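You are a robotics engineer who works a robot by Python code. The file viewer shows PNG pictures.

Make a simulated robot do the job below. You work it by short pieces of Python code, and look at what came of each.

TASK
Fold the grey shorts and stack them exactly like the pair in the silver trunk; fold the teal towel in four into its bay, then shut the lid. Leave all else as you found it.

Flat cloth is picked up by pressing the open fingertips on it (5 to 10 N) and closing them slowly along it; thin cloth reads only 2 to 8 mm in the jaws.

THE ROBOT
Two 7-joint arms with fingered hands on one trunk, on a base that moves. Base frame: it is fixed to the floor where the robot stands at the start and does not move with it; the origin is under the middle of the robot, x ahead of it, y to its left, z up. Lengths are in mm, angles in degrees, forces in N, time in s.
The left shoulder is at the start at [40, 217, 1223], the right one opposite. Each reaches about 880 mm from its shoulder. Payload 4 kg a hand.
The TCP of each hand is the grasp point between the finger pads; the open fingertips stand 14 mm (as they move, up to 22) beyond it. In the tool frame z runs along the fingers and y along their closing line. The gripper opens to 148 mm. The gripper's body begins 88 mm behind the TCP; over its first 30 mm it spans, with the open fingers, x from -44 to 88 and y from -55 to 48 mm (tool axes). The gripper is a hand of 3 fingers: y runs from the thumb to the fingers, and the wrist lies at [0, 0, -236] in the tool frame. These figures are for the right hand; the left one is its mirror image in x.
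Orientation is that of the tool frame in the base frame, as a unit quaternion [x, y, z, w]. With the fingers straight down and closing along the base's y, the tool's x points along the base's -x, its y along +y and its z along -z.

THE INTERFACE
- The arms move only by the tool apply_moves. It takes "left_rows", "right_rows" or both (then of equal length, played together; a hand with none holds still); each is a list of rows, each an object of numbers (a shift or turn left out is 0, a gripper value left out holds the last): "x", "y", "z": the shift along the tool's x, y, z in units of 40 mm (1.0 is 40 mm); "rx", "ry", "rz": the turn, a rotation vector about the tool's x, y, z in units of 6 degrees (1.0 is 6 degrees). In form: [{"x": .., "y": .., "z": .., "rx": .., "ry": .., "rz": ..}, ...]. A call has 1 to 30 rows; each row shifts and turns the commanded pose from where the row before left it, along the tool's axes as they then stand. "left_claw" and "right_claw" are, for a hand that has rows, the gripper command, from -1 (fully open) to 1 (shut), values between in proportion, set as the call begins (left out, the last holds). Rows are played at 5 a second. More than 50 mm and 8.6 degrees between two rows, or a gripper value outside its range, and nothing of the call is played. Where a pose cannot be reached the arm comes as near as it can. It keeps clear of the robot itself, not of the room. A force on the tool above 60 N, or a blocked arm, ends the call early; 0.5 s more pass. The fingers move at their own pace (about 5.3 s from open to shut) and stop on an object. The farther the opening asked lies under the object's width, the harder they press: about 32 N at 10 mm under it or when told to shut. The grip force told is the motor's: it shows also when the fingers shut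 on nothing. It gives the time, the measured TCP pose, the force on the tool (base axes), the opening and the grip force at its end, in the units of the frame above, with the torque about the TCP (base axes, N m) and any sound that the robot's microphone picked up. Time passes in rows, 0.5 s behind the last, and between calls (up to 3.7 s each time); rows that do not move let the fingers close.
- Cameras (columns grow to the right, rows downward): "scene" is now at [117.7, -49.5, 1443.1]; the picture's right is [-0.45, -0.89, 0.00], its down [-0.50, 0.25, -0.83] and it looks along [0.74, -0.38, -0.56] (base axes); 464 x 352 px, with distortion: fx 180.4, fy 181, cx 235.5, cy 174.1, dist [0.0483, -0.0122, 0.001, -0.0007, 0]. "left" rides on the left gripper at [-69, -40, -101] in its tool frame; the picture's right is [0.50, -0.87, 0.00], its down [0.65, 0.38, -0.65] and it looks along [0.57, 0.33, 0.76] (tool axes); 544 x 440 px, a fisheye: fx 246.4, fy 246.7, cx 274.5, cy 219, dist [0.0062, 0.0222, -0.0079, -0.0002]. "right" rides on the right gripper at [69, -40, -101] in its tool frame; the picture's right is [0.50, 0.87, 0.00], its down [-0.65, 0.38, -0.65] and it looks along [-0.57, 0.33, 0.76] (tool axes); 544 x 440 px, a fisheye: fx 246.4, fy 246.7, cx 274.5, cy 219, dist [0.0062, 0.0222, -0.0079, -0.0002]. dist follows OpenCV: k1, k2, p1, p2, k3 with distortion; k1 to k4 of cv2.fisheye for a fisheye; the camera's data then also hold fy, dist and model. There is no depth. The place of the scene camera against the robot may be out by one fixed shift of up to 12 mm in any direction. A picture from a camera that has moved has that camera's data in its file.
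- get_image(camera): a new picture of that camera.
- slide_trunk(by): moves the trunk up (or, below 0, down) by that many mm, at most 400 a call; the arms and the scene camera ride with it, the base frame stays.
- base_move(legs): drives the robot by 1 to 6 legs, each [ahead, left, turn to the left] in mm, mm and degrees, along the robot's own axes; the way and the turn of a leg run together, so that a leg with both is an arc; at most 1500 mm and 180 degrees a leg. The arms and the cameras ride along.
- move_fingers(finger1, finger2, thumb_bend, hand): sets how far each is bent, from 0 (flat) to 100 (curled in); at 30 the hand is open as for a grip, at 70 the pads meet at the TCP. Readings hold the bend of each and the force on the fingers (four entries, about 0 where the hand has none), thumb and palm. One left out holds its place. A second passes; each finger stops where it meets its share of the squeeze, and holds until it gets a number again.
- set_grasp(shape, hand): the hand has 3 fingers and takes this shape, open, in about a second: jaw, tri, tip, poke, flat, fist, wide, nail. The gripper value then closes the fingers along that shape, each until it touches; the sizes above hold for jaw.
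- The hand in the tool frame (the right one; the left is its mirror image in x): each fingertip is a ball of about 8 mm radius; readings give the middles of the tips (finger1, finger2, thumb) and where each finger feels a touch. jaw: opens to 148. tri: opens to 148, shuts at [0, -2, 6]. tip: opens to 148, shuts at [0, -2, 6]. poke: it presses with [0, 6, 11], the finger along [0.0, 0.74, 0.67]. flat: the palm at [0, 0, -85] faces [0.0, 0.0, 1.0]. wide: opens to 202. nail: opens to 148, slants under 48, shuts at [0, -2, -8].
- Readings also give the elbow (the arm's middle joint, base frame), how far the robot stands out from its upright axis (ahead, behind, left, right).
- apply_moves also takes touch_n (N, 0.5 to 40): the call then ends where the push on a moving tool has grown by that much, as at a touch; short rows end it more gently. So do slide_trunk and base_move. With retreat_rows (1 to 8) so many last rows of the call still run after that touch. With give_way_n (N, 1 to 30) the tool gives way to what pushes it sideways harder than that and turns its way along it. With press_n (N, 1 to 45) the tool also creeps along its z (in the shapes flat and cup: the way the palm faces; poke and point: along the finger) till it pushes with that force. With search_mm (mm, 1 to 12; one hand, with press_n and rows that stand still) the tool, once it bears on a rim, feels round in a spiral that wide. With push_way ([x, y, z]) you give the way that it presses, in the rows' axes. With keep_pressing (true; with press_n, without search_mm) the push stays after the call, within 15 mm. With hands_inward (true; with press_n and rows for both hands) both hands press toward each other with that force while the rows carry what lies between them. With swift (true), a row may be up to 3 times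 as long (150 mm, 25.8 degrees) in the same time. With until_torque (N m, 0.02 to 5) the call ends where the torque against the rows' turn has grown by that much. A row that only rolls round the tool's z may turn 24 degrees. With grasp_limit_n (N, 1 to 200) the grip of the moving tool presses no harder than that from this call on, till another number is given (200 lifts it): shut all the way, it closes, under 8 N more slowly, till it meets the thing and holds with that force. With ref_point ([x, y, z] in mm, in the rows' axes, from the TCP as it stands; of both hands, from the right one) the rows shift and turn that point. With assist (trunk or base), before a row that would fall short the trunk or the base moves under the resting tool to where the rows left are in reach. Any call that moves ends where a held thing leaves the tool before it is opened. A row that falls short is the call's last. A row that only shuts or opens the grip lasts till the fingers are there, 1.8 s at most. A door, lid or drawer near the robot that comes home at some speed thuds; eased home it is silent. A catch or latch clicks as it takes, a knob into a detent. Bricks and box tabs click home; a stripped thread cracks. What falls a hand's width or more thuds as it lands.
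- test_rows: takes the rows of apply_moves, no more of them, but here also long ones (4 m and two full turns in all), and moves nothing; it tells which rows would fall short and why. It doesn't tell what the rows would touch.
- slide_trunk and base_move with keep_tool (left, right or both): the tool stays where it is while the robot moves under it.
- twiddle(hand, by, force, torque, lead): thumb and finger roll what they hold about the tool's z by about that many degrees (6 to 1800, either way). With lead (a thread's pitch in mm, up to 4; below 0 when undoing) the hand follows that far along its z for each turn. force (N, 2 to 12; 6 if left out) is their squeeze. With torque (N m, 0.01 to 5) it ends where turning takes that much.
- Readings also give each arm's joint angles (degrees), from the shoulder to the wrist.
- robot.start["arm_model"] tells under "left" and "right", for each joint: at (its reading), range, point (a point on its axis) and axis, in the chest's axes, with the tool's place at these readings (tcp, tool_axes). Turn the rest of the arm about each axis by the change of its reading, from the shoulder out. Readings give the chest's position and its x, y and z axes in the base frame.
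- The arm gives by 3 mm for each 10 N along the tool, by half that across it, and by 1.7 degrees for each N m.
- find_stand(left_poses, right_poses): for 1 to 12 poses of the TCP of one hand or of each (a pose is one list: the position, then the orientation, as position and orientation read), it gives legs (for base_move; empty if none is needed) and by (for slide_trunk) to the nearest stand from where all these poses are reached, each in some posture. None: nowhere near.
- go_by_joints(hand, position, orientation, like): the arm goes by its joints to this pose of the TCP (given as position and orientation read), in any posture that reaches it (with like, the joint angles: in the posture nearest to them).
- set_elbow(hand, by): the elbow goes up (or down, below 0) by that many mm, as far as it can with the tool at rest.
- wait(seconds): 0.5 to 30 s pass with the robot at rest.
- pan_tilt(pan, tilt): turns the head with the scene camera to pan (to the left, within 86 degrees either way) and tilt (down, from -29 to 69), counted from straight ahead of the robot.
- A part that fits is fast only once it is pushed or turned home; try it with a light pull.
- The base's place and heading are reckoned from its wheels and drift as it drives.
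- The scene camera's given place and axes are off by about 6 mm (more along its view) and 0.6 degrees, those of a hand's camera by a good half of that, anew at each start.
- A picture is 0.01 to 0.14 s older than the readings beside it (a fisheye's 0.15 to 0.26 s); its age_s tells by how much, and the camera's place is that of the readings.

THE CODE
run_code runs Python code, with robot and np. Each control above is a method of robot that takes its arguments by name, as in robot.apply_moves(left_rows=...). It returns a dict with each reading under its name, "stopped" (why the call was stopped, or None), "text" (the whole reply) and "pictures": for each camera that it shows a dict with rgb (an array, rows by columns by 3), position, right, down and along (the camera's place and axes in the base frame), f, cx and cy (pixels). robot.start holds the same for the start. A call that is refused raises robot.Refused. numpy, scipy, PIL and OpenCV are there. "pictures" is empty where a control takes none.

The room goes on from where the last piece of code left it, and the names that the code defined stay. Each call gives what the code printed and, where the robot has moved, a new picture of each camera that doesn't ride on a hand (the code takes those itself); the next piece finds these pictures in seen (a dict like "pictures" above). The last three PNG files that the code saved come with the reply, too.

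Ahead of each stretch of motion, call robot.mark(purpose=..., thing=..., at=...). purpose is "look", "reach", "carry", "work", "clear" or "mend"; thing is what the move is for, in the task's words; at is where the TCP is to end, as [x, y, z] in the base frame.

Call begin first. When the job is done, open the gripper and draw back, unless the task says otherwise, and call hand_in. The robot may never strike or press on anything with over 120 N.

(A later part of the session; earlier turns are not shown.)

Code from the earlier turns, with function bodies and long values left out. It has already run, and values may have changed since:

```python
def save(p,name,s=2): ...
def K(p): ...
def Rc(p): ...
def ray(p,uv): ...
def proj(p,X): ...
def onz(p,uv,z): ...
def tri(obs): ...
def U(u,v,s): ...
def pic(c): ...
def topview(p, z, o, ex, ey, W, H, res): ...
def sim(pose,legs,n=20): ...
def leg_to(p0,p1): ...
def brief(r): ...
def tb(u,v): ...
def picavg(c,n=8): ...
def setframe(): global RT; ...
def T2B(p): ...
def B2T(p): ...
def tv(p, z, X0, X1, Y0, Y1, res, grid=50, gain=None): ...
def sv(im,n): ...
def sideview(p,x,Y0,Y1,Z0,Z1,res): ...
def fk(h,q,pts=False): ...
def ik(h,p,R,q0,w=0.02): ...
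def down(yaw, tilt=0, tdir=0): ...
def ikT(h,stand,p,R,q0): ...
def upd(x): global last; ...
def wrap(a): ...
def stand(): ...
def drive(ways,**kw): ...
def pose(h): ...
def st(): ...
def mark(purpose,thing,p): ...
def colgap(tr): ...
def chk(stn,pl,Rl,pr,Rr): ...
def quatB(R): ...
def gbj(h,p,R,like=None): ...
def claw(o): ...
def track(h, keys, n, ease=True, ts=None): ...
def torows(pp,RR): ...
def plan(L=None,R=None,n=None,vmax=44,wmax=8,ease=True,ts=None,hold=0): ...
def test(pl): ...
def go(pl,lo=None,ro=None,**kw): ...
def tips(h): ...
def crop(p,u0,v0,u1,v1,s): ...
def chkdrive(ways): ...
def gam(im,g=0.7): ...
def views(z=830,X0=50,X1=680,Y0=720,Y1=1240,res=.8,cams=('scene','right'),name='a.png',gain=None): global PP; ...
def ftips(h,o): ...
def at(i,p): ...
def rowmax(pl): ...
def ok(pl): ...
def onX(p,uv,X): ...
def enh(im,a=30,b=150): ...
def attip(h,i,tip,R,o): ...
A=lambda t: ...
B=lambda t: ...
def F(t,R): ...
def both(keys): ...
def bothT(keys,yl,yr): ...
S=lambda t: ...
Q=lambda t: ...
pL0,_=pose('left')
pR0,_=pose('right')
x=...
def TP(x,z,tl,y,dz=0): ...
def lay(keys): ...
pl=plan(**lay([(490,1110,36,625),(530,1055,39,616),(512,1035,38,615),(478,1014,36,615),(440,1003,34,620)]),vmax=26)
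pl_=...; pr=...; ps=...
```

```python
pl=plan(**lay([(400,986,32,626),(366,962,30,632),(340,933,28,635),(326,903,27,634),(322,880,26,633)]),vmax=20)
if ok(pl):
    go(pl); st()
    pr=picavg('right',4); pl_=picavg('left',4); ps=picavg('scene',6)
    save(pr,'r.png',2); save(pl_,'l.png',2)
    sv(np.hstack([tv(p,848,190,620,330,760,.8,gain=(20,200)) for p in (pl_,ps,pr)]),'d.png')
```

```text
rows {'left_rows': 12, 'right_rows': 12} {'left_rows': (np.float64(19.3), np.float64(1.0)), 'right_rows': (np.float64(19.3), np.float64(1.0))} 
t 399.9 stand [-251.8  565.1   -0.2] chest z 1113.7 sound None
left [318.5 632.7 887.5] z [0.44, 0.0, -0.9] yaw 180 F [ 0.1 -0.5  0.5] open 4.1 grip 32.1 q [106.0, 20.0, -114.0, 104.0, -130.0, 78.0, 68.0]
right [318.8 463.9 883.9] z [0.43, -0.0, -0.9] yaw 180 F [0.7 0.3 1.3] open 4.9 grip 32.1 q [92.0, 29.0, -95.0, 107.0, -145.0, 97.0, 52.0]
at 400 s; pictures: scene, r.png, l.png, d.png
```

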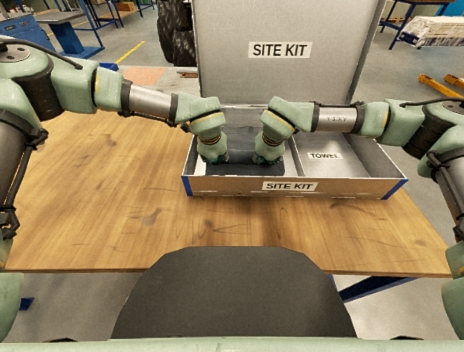

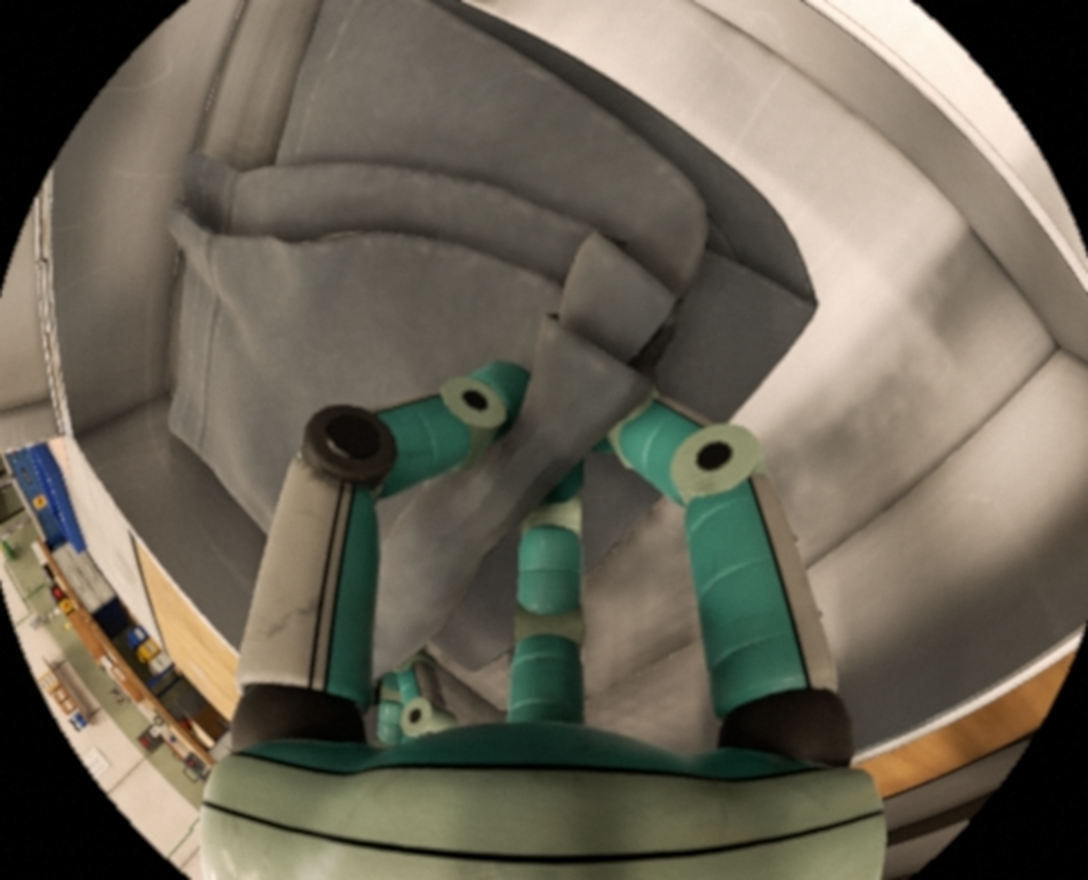

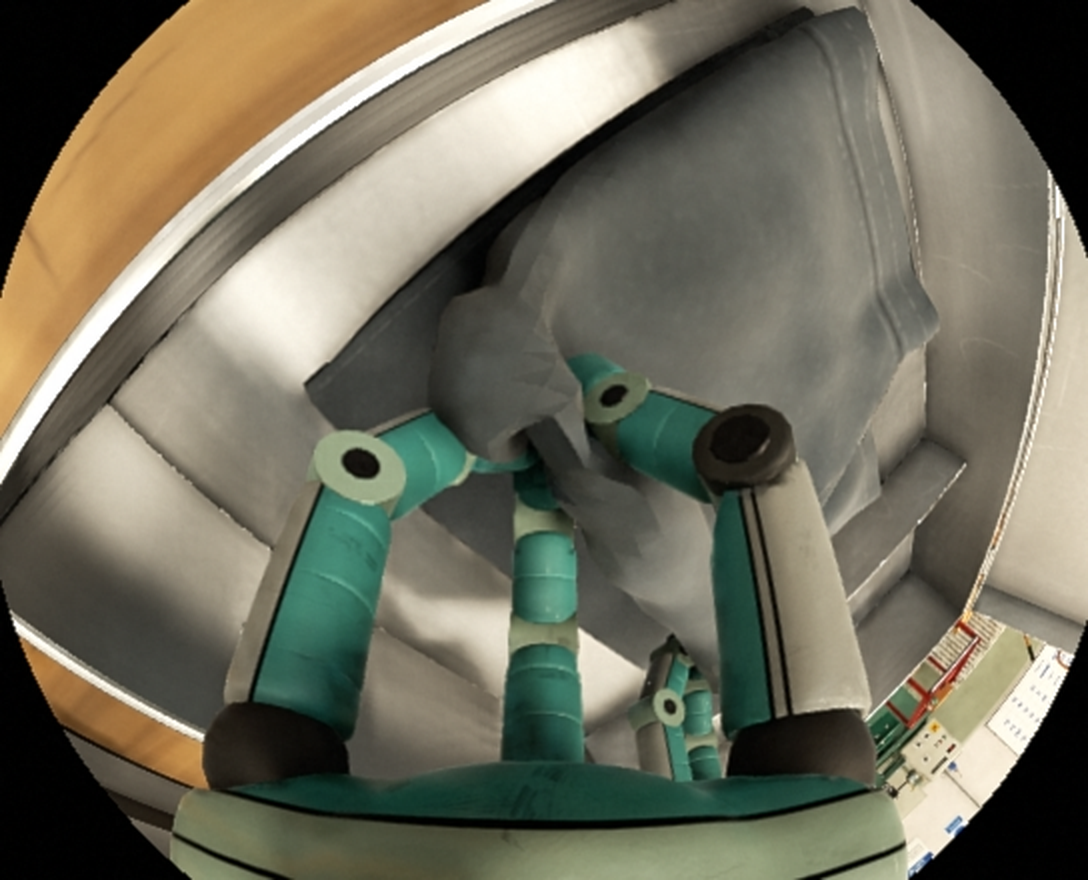

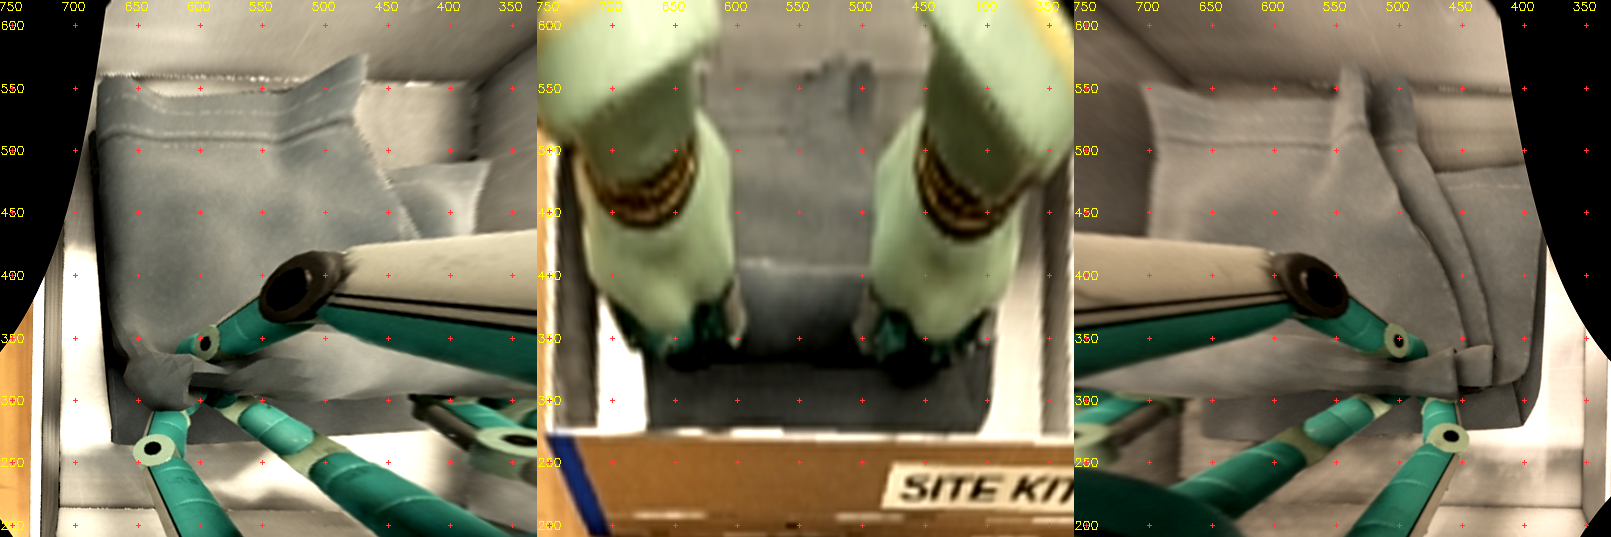

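```python
pl=plan(**lay([(314,870,25,634),(310,863,24,635)]),n=5,hold=1)
if ok(pl):
    go(pl)
    mark('clear','grey shorts',(262,635,960))
    go({'left_rows':[{} for i in range(9)],'right_rows':[{} for i in range(9)]},lo=62,ro=62); st()
    pr=picavg('right',4); pl_=picavg('left',4); ps=picavg('scene',6)
    save(pr,'r.png',2); save(pl_,'l.png',2)
    sv(np.hstack([tv(p,852,190,620,330,760,.8,gain=(20,200)) for p in (pl_,pr)]),'d.png'); print(tips('left').round(),tips('right').round())
```

```text
rows {'left_rows': 6, 'right_rows': 6} {'left_rows': (np.float64(5.1), np.float64(0.6)), 'right_rows': (np.float64(5.2), np.float64(0.6))} 
t 404.4 stand [-251.7  565.    -0.2] chest z 1113.6 sound None
left [307.8 634.5 870.8] z [0.4, -0.0, -0.91] yaw 180 F [-0.2 -0.1  0. ] open 63.2 grip 0.0 q [105.0, 20.0, -115.0, 105.0, -129.0, 77.0, 69.0]
right [308.  465.2 866.5] z [0.41, 0.01, -0.91] yaw 180 F [ 0.6 -0.2  1.2] open 63.5 grip 0.1 q [90.0, 29.0, -96.0, 108.0, -145.0, 96.0, 53.0]
[[292. 669. 856.]
 [291. 600. 858.]
 [346. 635. 882.]] [[292. 431. 852.]
 [292. 499. 853.]
 [346. 465. 877.]]
at 404 s; pictures: scene, r.png, l.png, d.png
```

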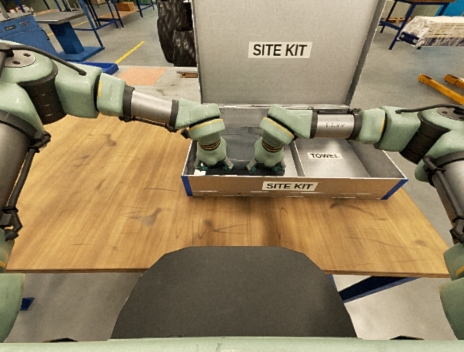

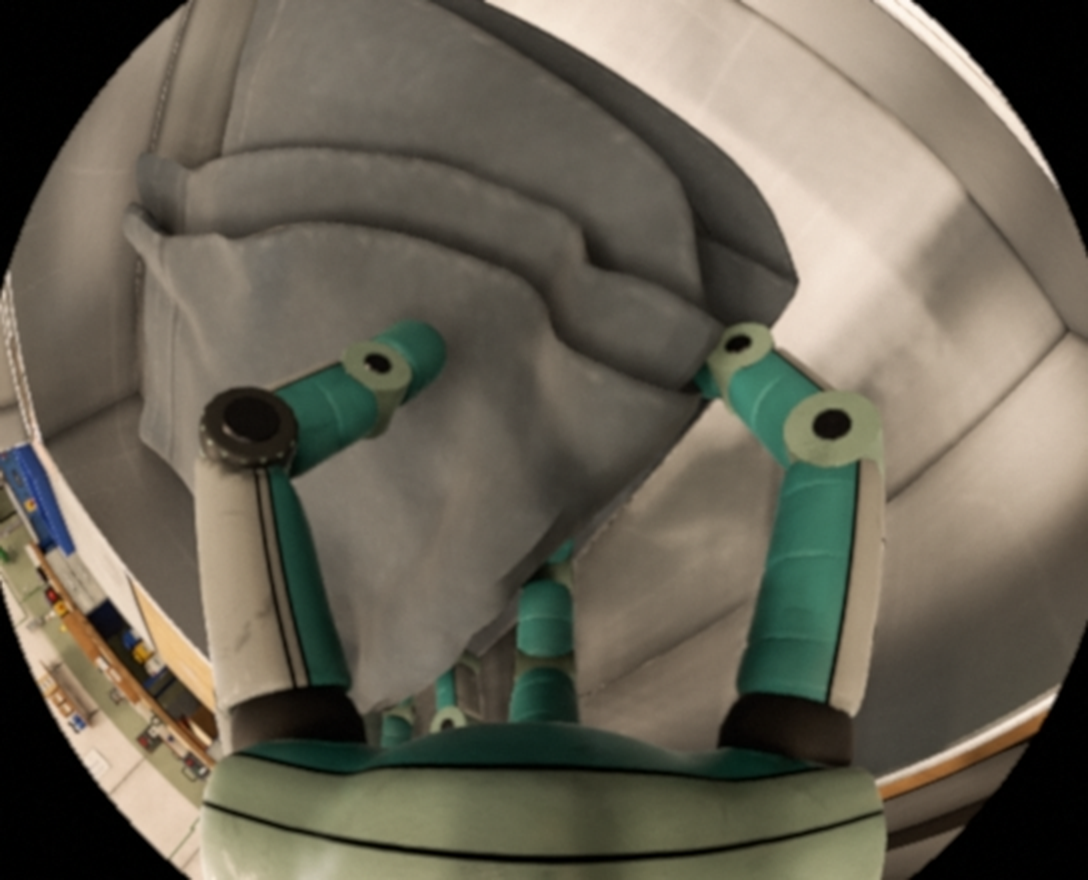

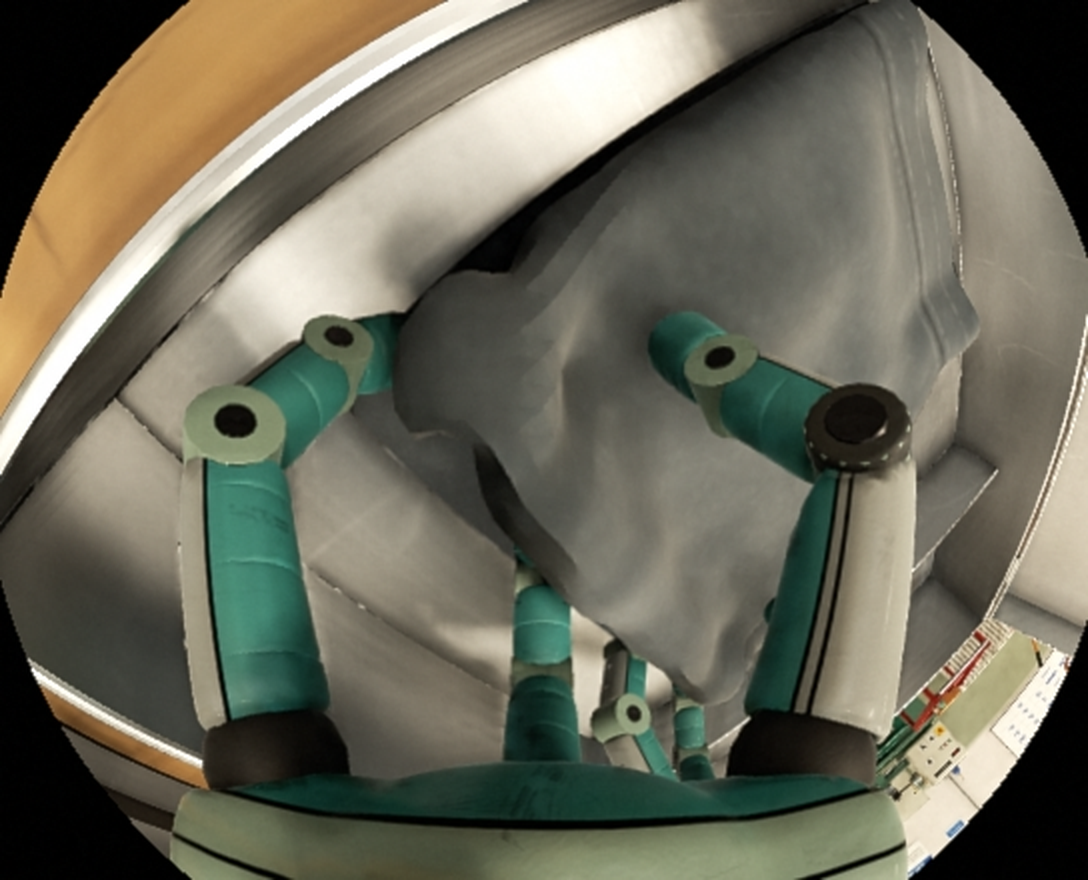

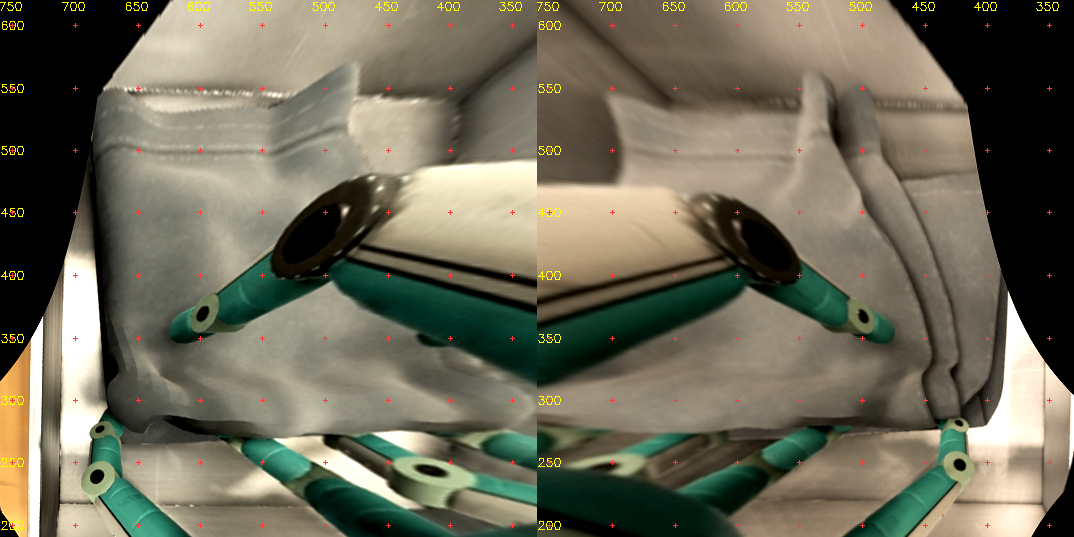

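```python
pl=plan(L=[((286,634,872),down(180,18,0)),((266,634,876),down(180,10,0)),((264,634,905),down(180,6,0)),((285,650,975),down(180,8,0)),((310,720,1020),down(180,10,0))],
        R=[((286,465,870),down(180,18,0)),((266,465,875),down(180,10,0)),((264,465,905),down(180,6,0)),((285,455,975),down(180,8,0)),((320,395,1005),down(188,10,0))],vmax=22)
if ok(pl):
    mark('clear','grey shorts',(310,720,1020))
    go(pl); st()
    pr=picavg('right',4); pl_=picavg('left',4); ps=picavg('scene',6)
    save(pr,'r.png',2); save(pl_,'l.png',2)
    sv(np.hstack([tv(p,852,190,620,330,760,.8,gain=(20,200)) for p in (pl_,ps,pr)]),'d.png')
```

```text
rows {'left_rows': 17, 'right_rows': 17} {'left_rows': (np.float64(21.8), np.float64(3.3)), 'right_rows': (np.float64(21.1), np.float64(3.2))} 
t 408.4 stand [-251.7  565.    -0.2] chest z 1113.6 sound None
left [ 309.4  720.3 1019.8] z [0.18, -0.0, -0.98] yaw 180 F [ 0.4 -0.5 -1.3] open 63.2 grip 0.1 q [120.0, 29.0, -111.0, 91.0, -101.0, 94.0, 29.0]
right [ 319.9  395.  1004.7] z [0.17, 0.0, -0.99] yaw 188 F [0.3 0.1 0.3] open 63.5 grip 0.0 q [108.0, 33.0, -95.0, 90.0, -119.0, 108.0, 14.0]
at 408 s; pictures: scene, r.png, l.png, d.png
```

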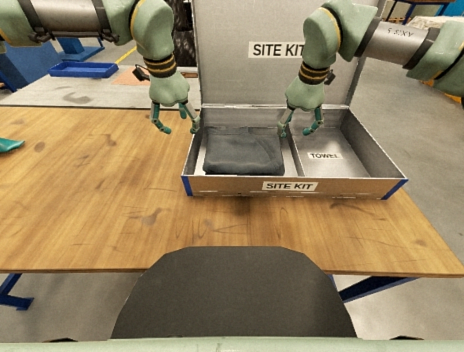

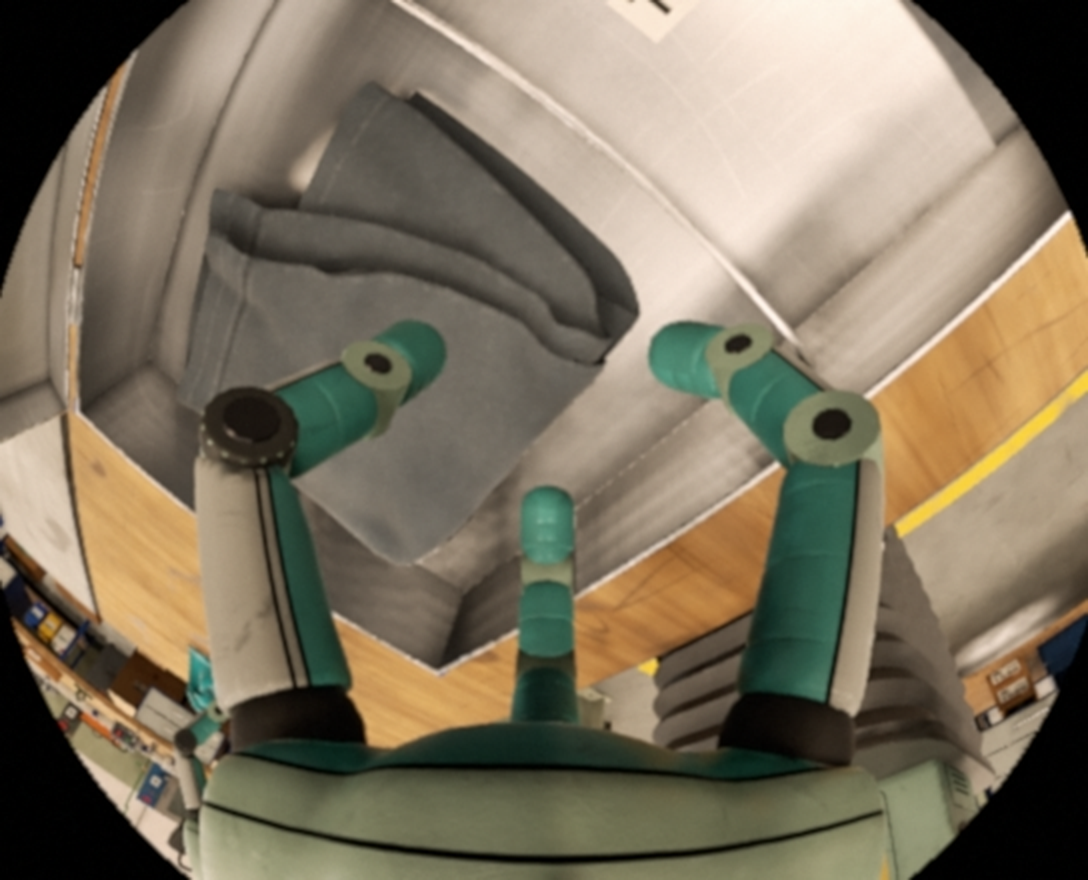

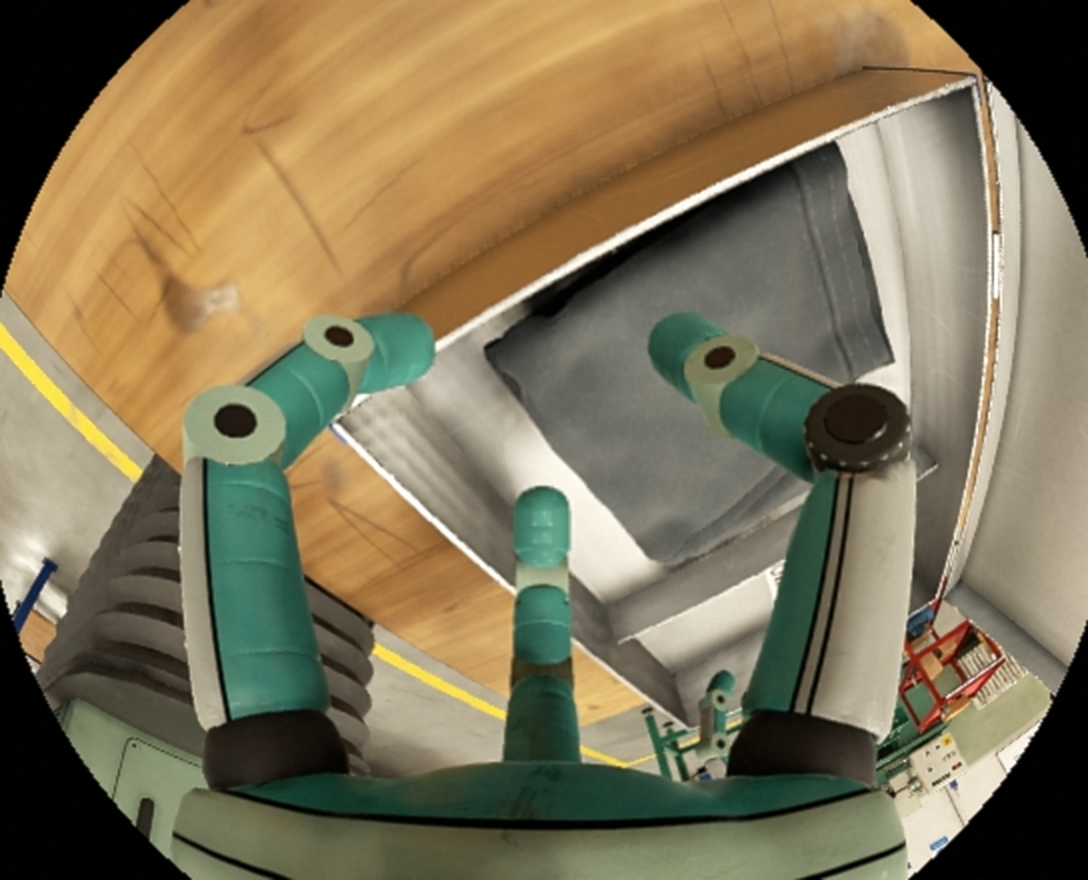

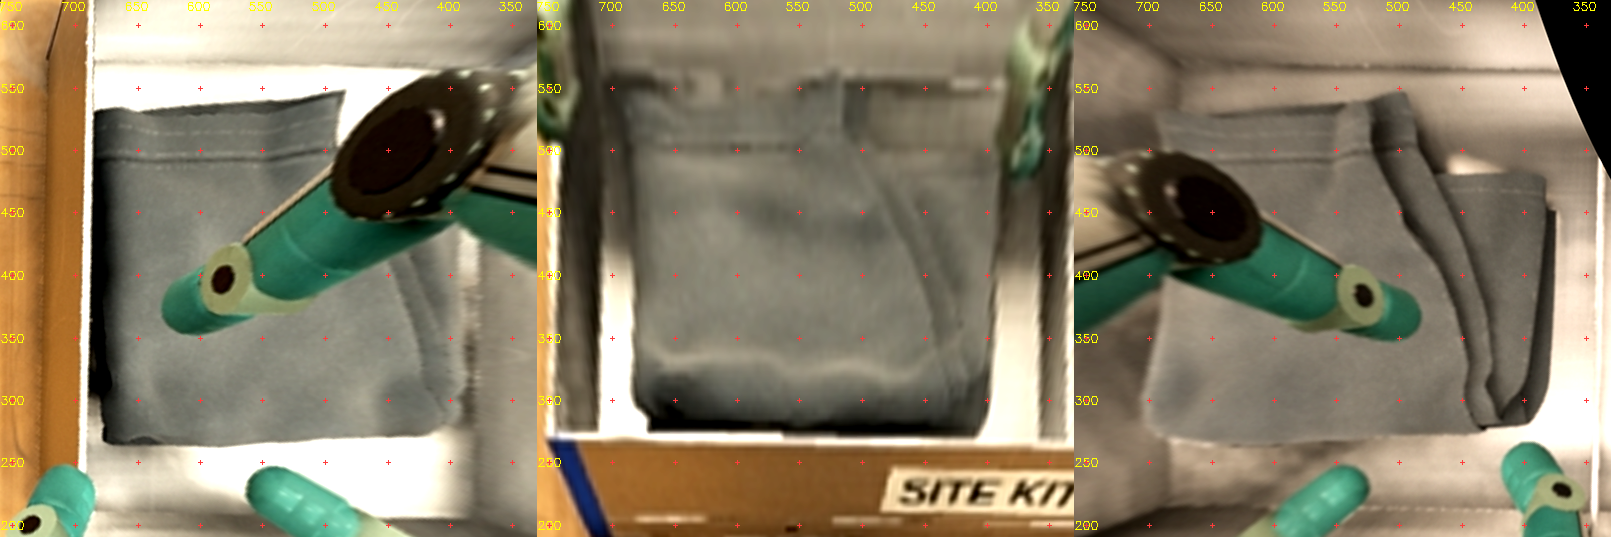

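```python
print(chkdrive([(-255,1520,0)]))
mark('reach','teal towel',(320,1600,1000))
drive([(-255,1520,0)]); st()
pr=picavg('right',4); pl_=picavg('left',4); ps=picavg('scene',6)
save(pr,'r.png',2); save(pl_,'l.png',2)
sv(np.hstack([tv(p,835,220,600,1360,1800,.8) for p in (pl_,ps,pr)]),'d.png')
```

```text
31.20523107527582
legs [[-5.0, 955.0, 0.0]] max X -252.0
t 413.6 stand [-257.2 1497.3    0.1] chest z 1113.6 sound None
left [ 302.5 1651.9 1020. ] z [0.17, -0.0, -0.98] yaw 180 F [ 0.4 -0.1 -0.8] open 63.2 grip 0.1 q [120.0, 29.0, -111.0, 91.0, -101.0, 94.0, 29.0]
right [ 313.1 1326.8 1004.8] z [0.17, 0.0, -0.98] yaw 188 F [ 0.3 -0.1  0.7] open 63.5 grip 0.1 q [108.0, 33.0, -95.0, 90.0, -119.0, 108.0, 14.0]
at 414 s; pictures: scene, r.png, l.png, d.png
```

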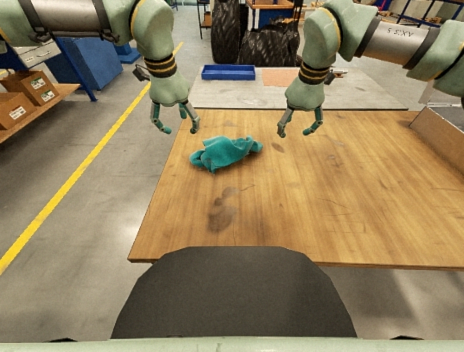

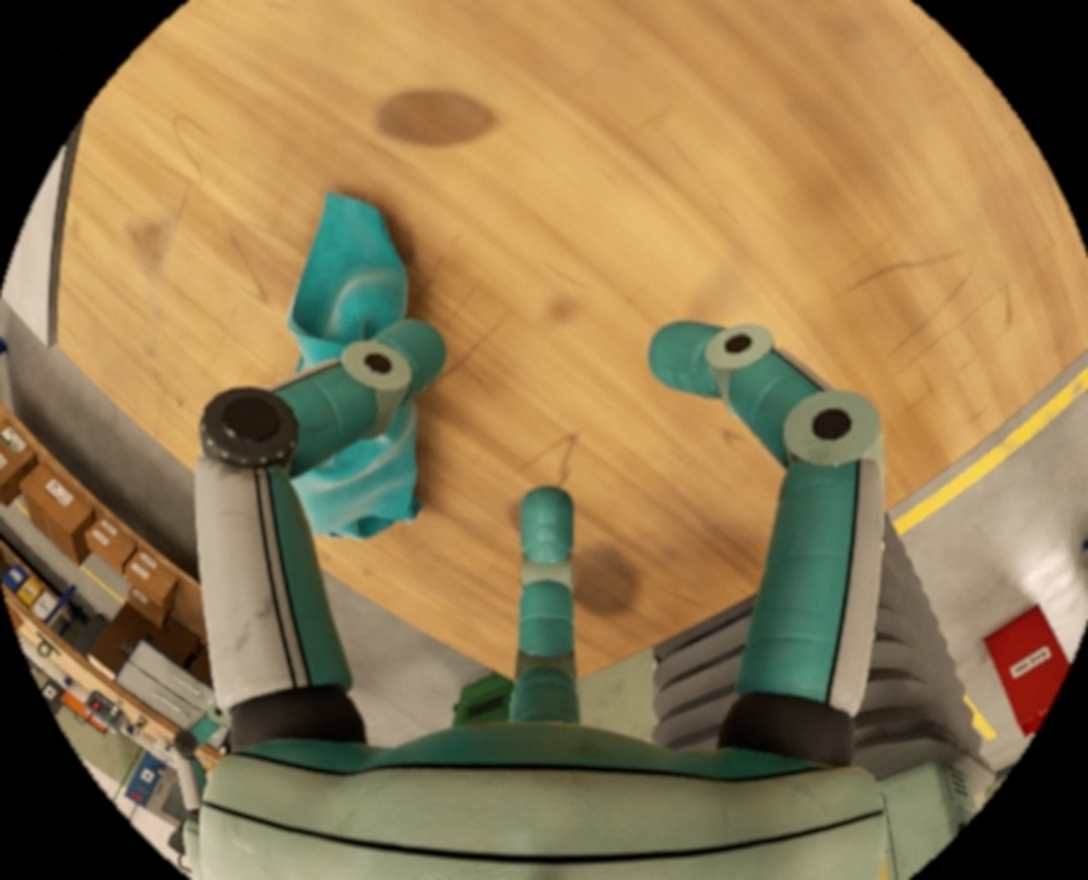

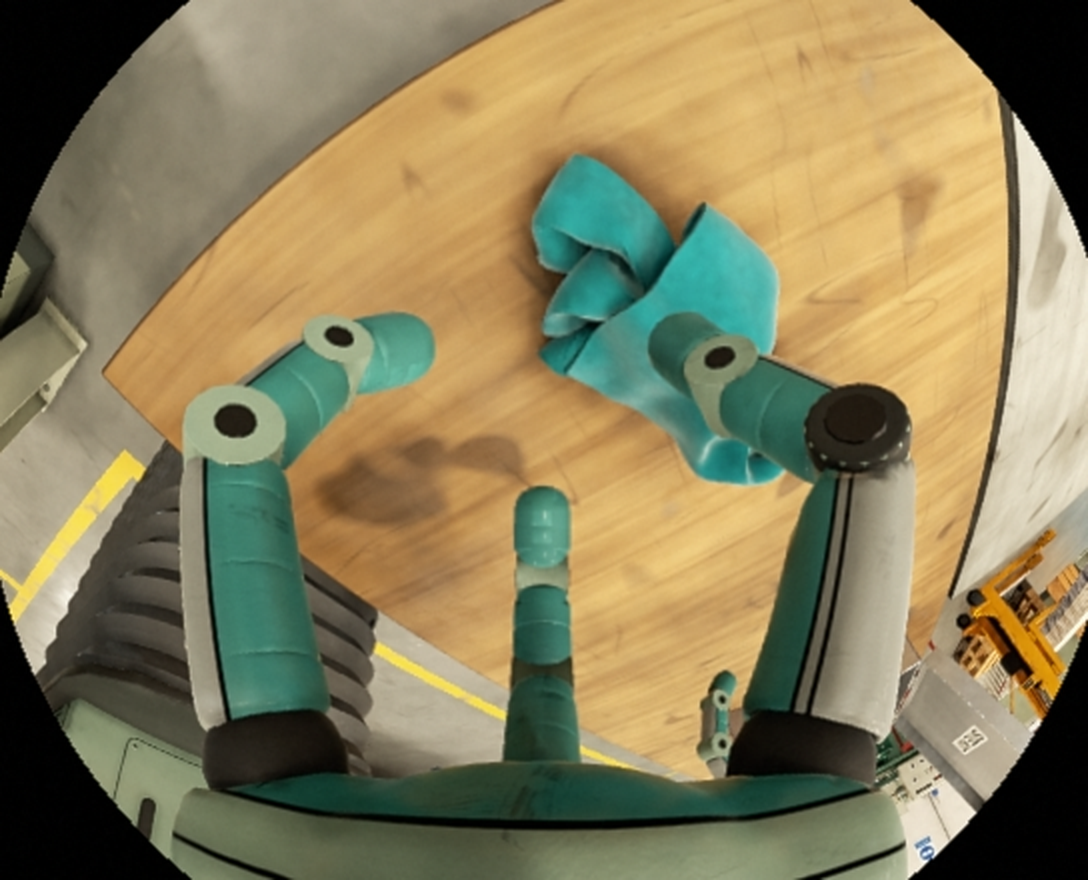

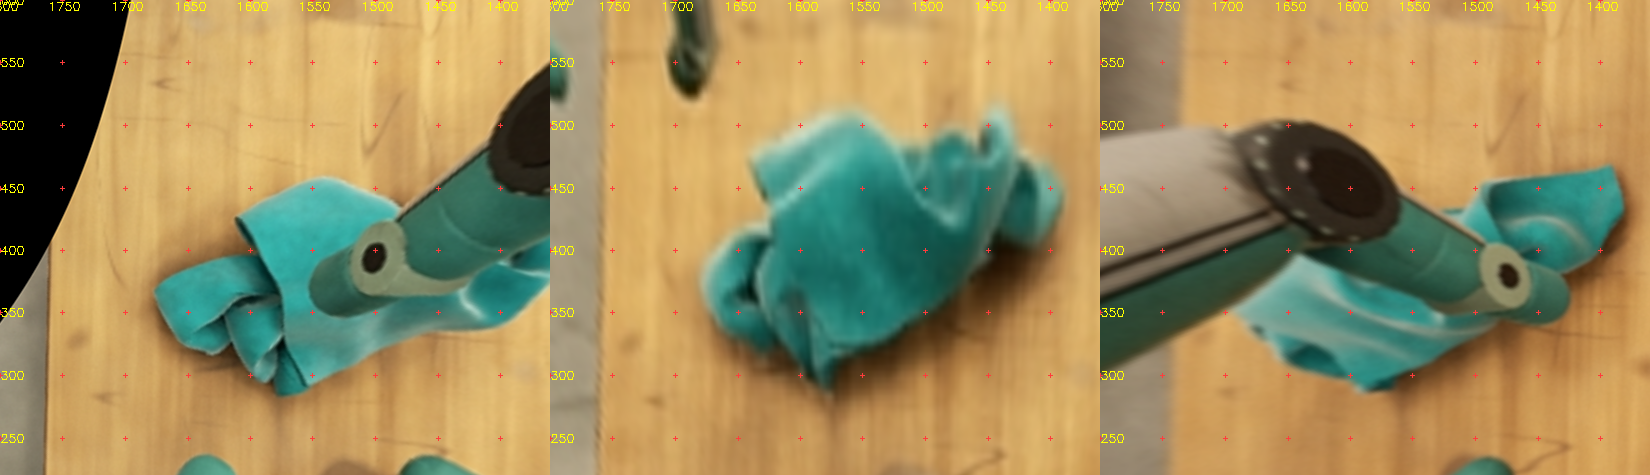

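```python
pr=picavg('right',8); pl_=picavg('left',8); ps=picavg('scene',12)
def tg(im):
    g=im[...,1].astype(float); return np.clip((np.dstack([im[...,0]*1.0,g,im[...,2]*1.0])-0)*1.25,0,255).astype(np.uint8)
sv(tg(crop(pl_,255,65,405,255,6)),'a.png')
sv(tg(crop(ps,180,125,275,185,12)),'b.png')
sv(tg(crop(pr,130,85,230,280,6)),'c.png')
```

```text
at 414 s; pictures: a.png, b.png, c.png
```

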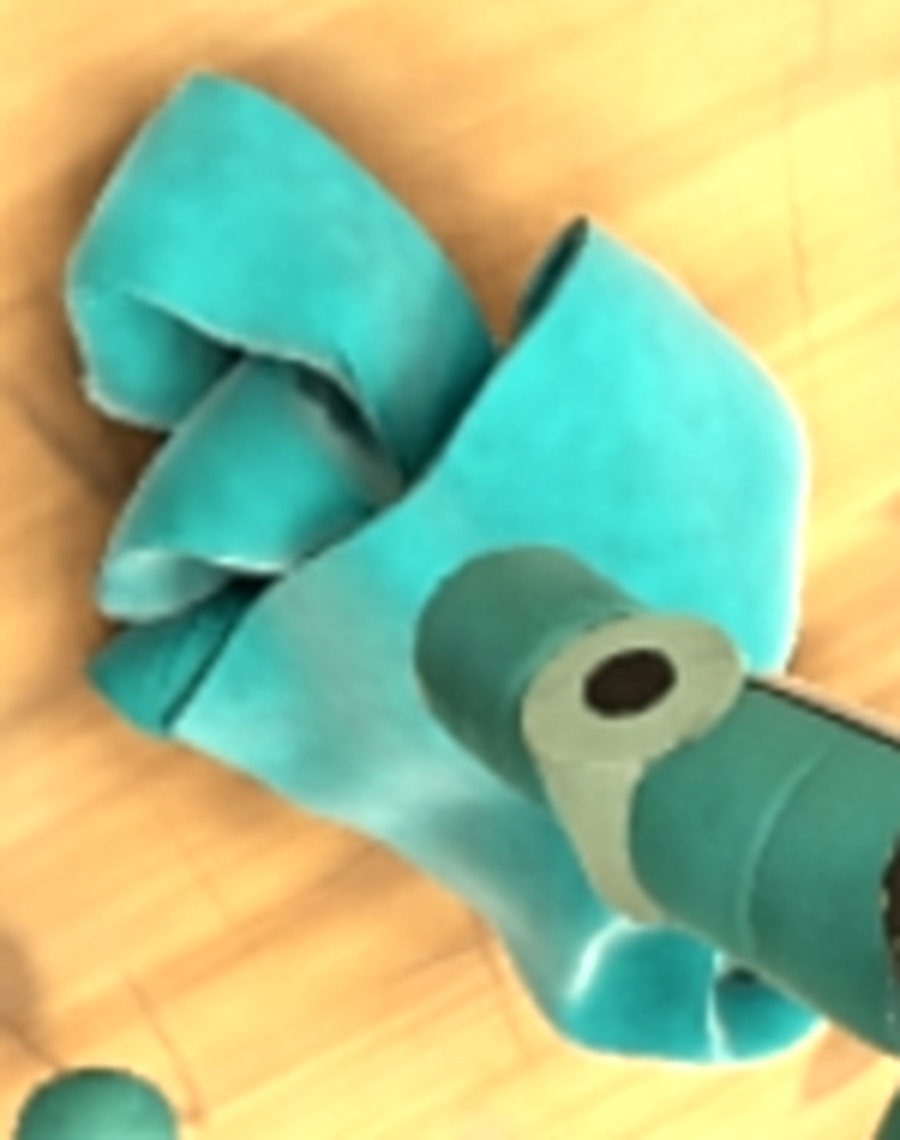

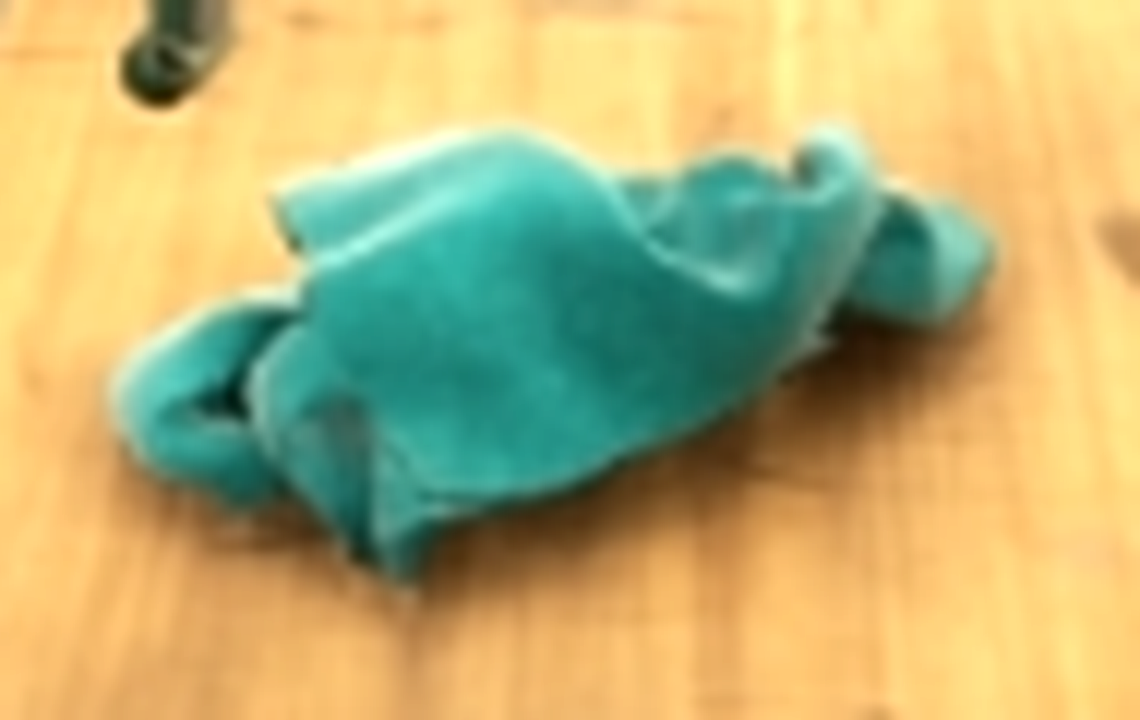

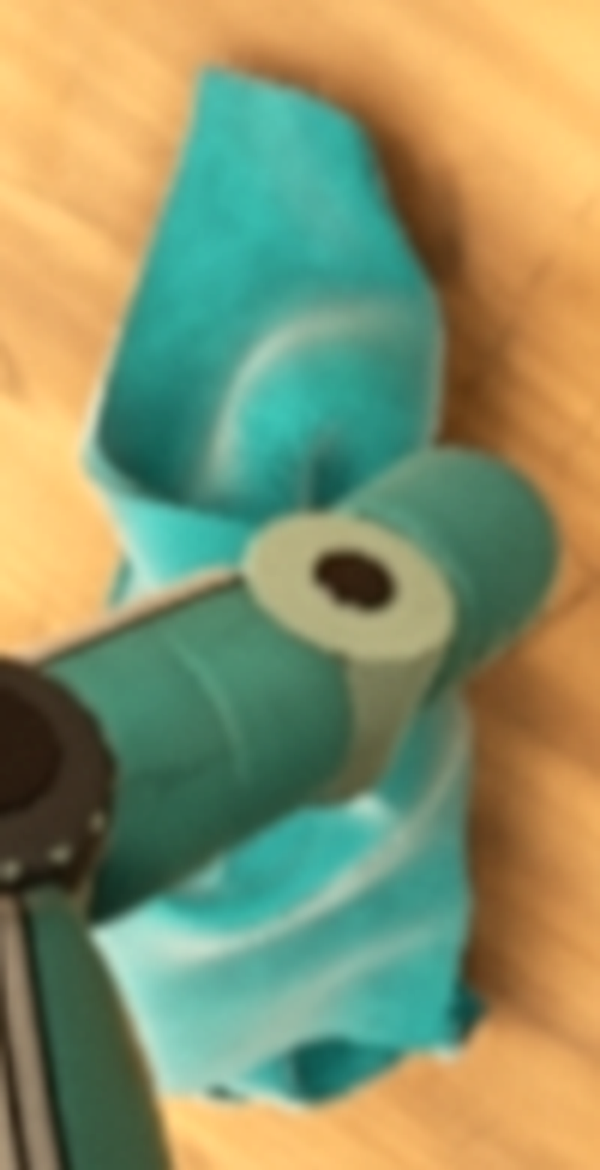

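```python
LA=lambda u,v:(pl_,[255+(u+.5)/6-.5,65+(v+.5)/6-.5])
SB=lambda u,v:(ps,[180+(u+.5)/12-.5,125+(v+.5)/12-.5])
RC=lambda u,v:(pr,[130+(u+.5)/6-.5,85+(v+.5)/6-.5])
for nm,ob in [('A',[LA(170,735),SB(425,508),RC(452,1055)]),('A lr',[LA(170,735),RC(452,1055)]),('B',[LA(88,672),SB(405,592),RC(487,1010)]),('curl',[LA(585,218),SB(275,195)]),('C',[RC(210,65),SB(965,205)]),('peak',[RC(88,450),SB(828,128)]),('left tip',[LA(200,72),SB(115,390)]),('D',[LA(85,390),SB(240,505)]),('E',[LA(100,600),SB(355,560)])]:
    P,e=tri(ob); print(nm,B2T(P).round(),e)
for c in (pl_,ps,pr): print(B2T(c['position']).round())
```

```text
A [ 293. 1568.  859.] [1.2, 3.4, 3.3]
A lr [ 293. 1566.  857.] [1.1, 1.1]
B [ 286. 1576.  831.] [2.4, 3.1, 3.0]
curl [ 412. 1627.  879.] [1.6, 1.6]
C [ 471. 1395.  829.] [2.2, 2.2]
peak [ 434. 1448.  888.] [2.2, 2.2]
left tip [ 368. 1677.  838.] [0.3, 0.3]
D [ 317. 1632.  837.] [1.6, 1.6]
E [ 295. 1593.  838.] [0.6, 0.6]
[ 324. 1720. 1127.]
[-140. 1499. 1310.]
[ 344. 1264. 1112.]
at 414 s; pictures: none, as the robot has not moved
```

```python
RA=down(200,38,20)
pl=plan(R=[F((270,1470,930),down(196,25,20)),F((268,1534,846),RA)],L=[((290,1700,1010),None),((275,1745,990),down(175,10,0))],vmax=30)
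if ok(pl):
    mark('reach','teal towel',F((321,1553,845),RA)[0])
    upd(robot.move_fingers(finger1=66,finger2=66,thumb_bend=36,hand='right'))
    go(pl); st()
    pr=picavg('right',4); pl_=picavg('left',4)
    save(pr,'r.png',2); save(pl_,'l.png',2)
```

```text
rows {'left_rows': 11, 'right_rows': 11} {'left_rows': (np.float64(11.7), np.float64(1.1)), 'right_rows': (np.float64(29.9), np.float64(3.7))} 
t 418.0 stand [-257.2 1497.2    0.1] chest z 1110.2 sound None
left [ 275.3 1746.1  989.5] z [0.17, -0.01, -0.98] yaw 175 F [-0.  -0.2 -0.2] open 63.2 grip 0.1 q [121.0, 43.0, -115.0, 101.0, -104.0, 92.0, 21.0]
right [ 270.4 1535.2  854.6] z [0.58, 0.21, -0.79] yaw 200 F [ 0.6 -0.7  1.8] open 66.1 grip 0.0 q [88.0, 16.0, -101.0, 114.0, -162.0, 90.0, 61.0]
at 418 s; pictures: scene, r.png, l.png
```

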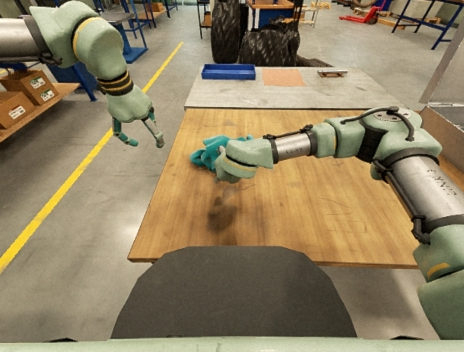

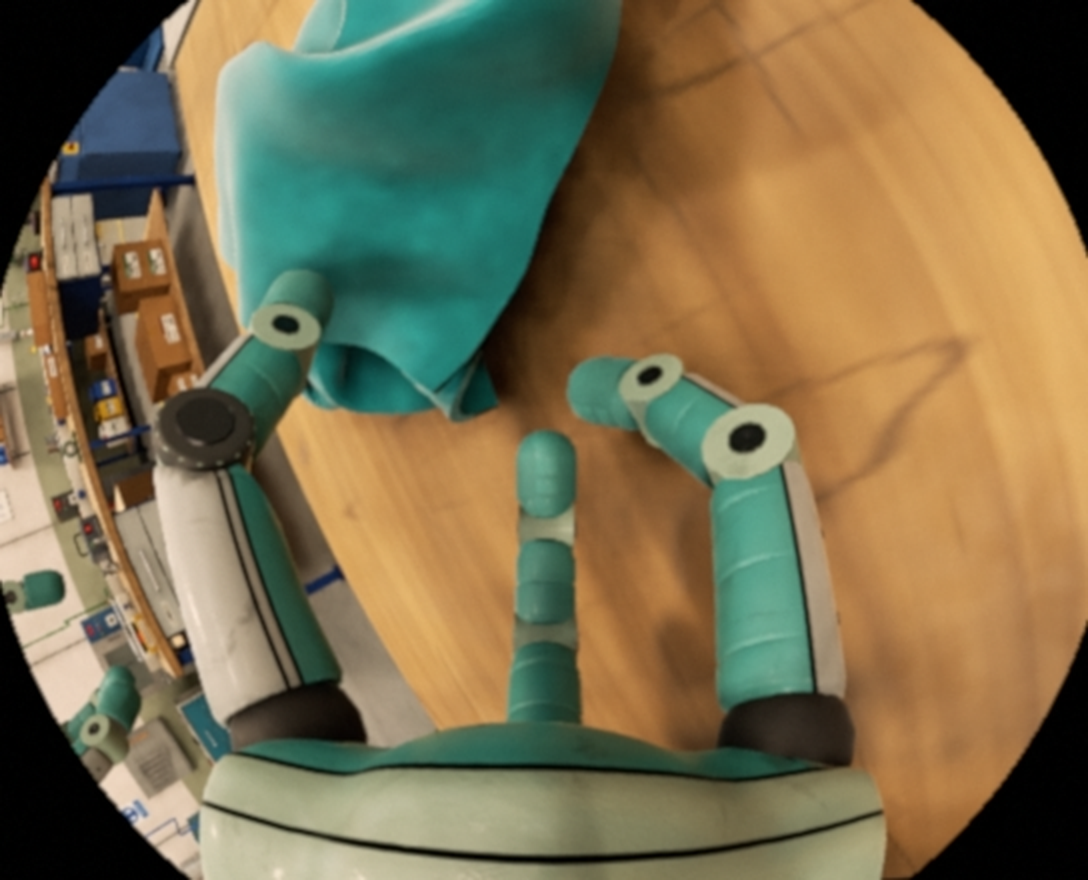

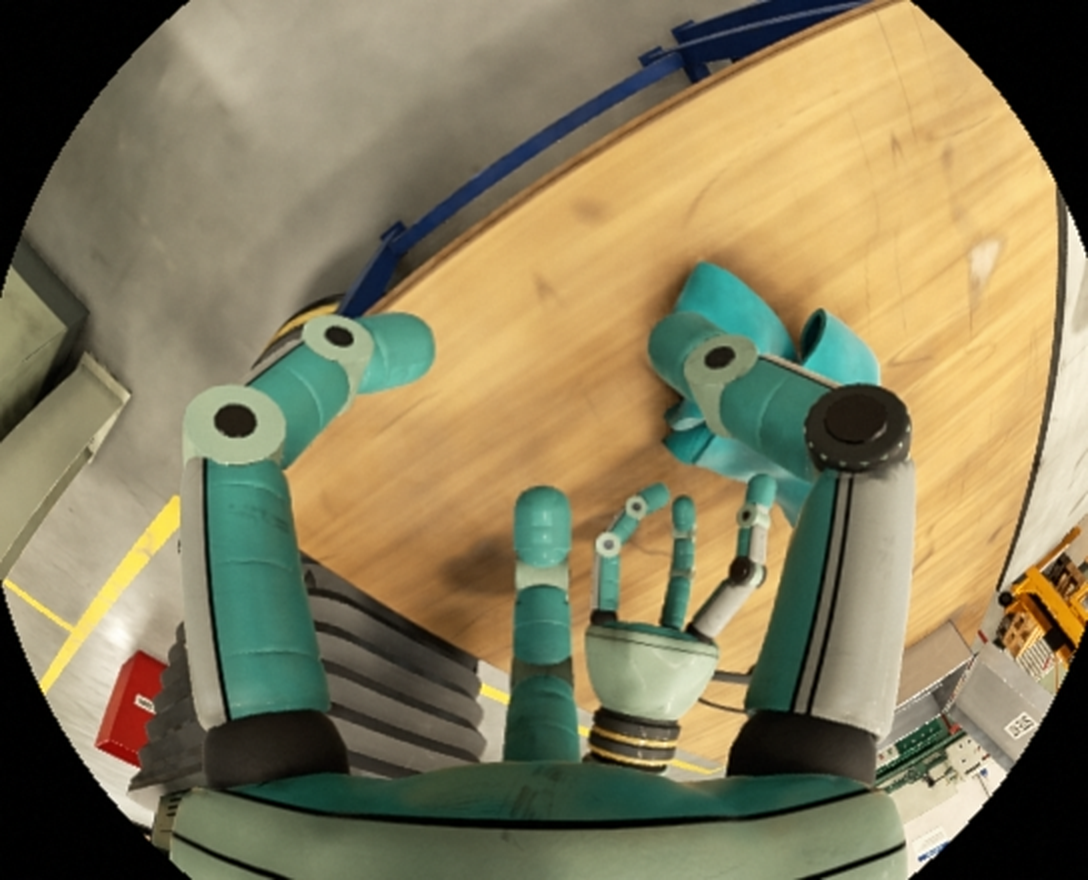

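```python
P,e=tri([(pr,U(437,393,2)),(pl_,U(692,465,2))]); print('A',B2T(P).round(),e)
def match(p1,uv1,p2,curve):
    best=None
    c=np.array(curve,float); s=np.linspace(0,len(c)-1,200); pts=np.c_[np.interp(s,range(len(c)),c[:,0]),np.interp(s,range(len(c)),c[:,1])]
    for q in pts:
        P,e=tri([(p1,uv1),(p2,U(*q,2))])
        if best is None or e[0]<best[1]: best=(B2T(P).round(),e[0])
    return best
for uv in [(465,362),(495,320),(525,272)]:
    print(match(pr,U(*uv,2),pl_,[(692,465),(715,472),(740,482),(775,505),(795,525)]))
sv(crop(pl_,320,200,420,280,10),'a.png'); sv(crop(pr,140,120,300,230,6),'b.png')
```

```text
A [ 293. 1566.  856.] [0.2, 0.2]
(array([ 297., 1555.,  851.]), 0.0)
(array([ 303., 1541.,  847.]), 0.0)
(array([ 309., 1526.,  845.]), 0.0)
at 418 s; pictures: a.png, b.png
```

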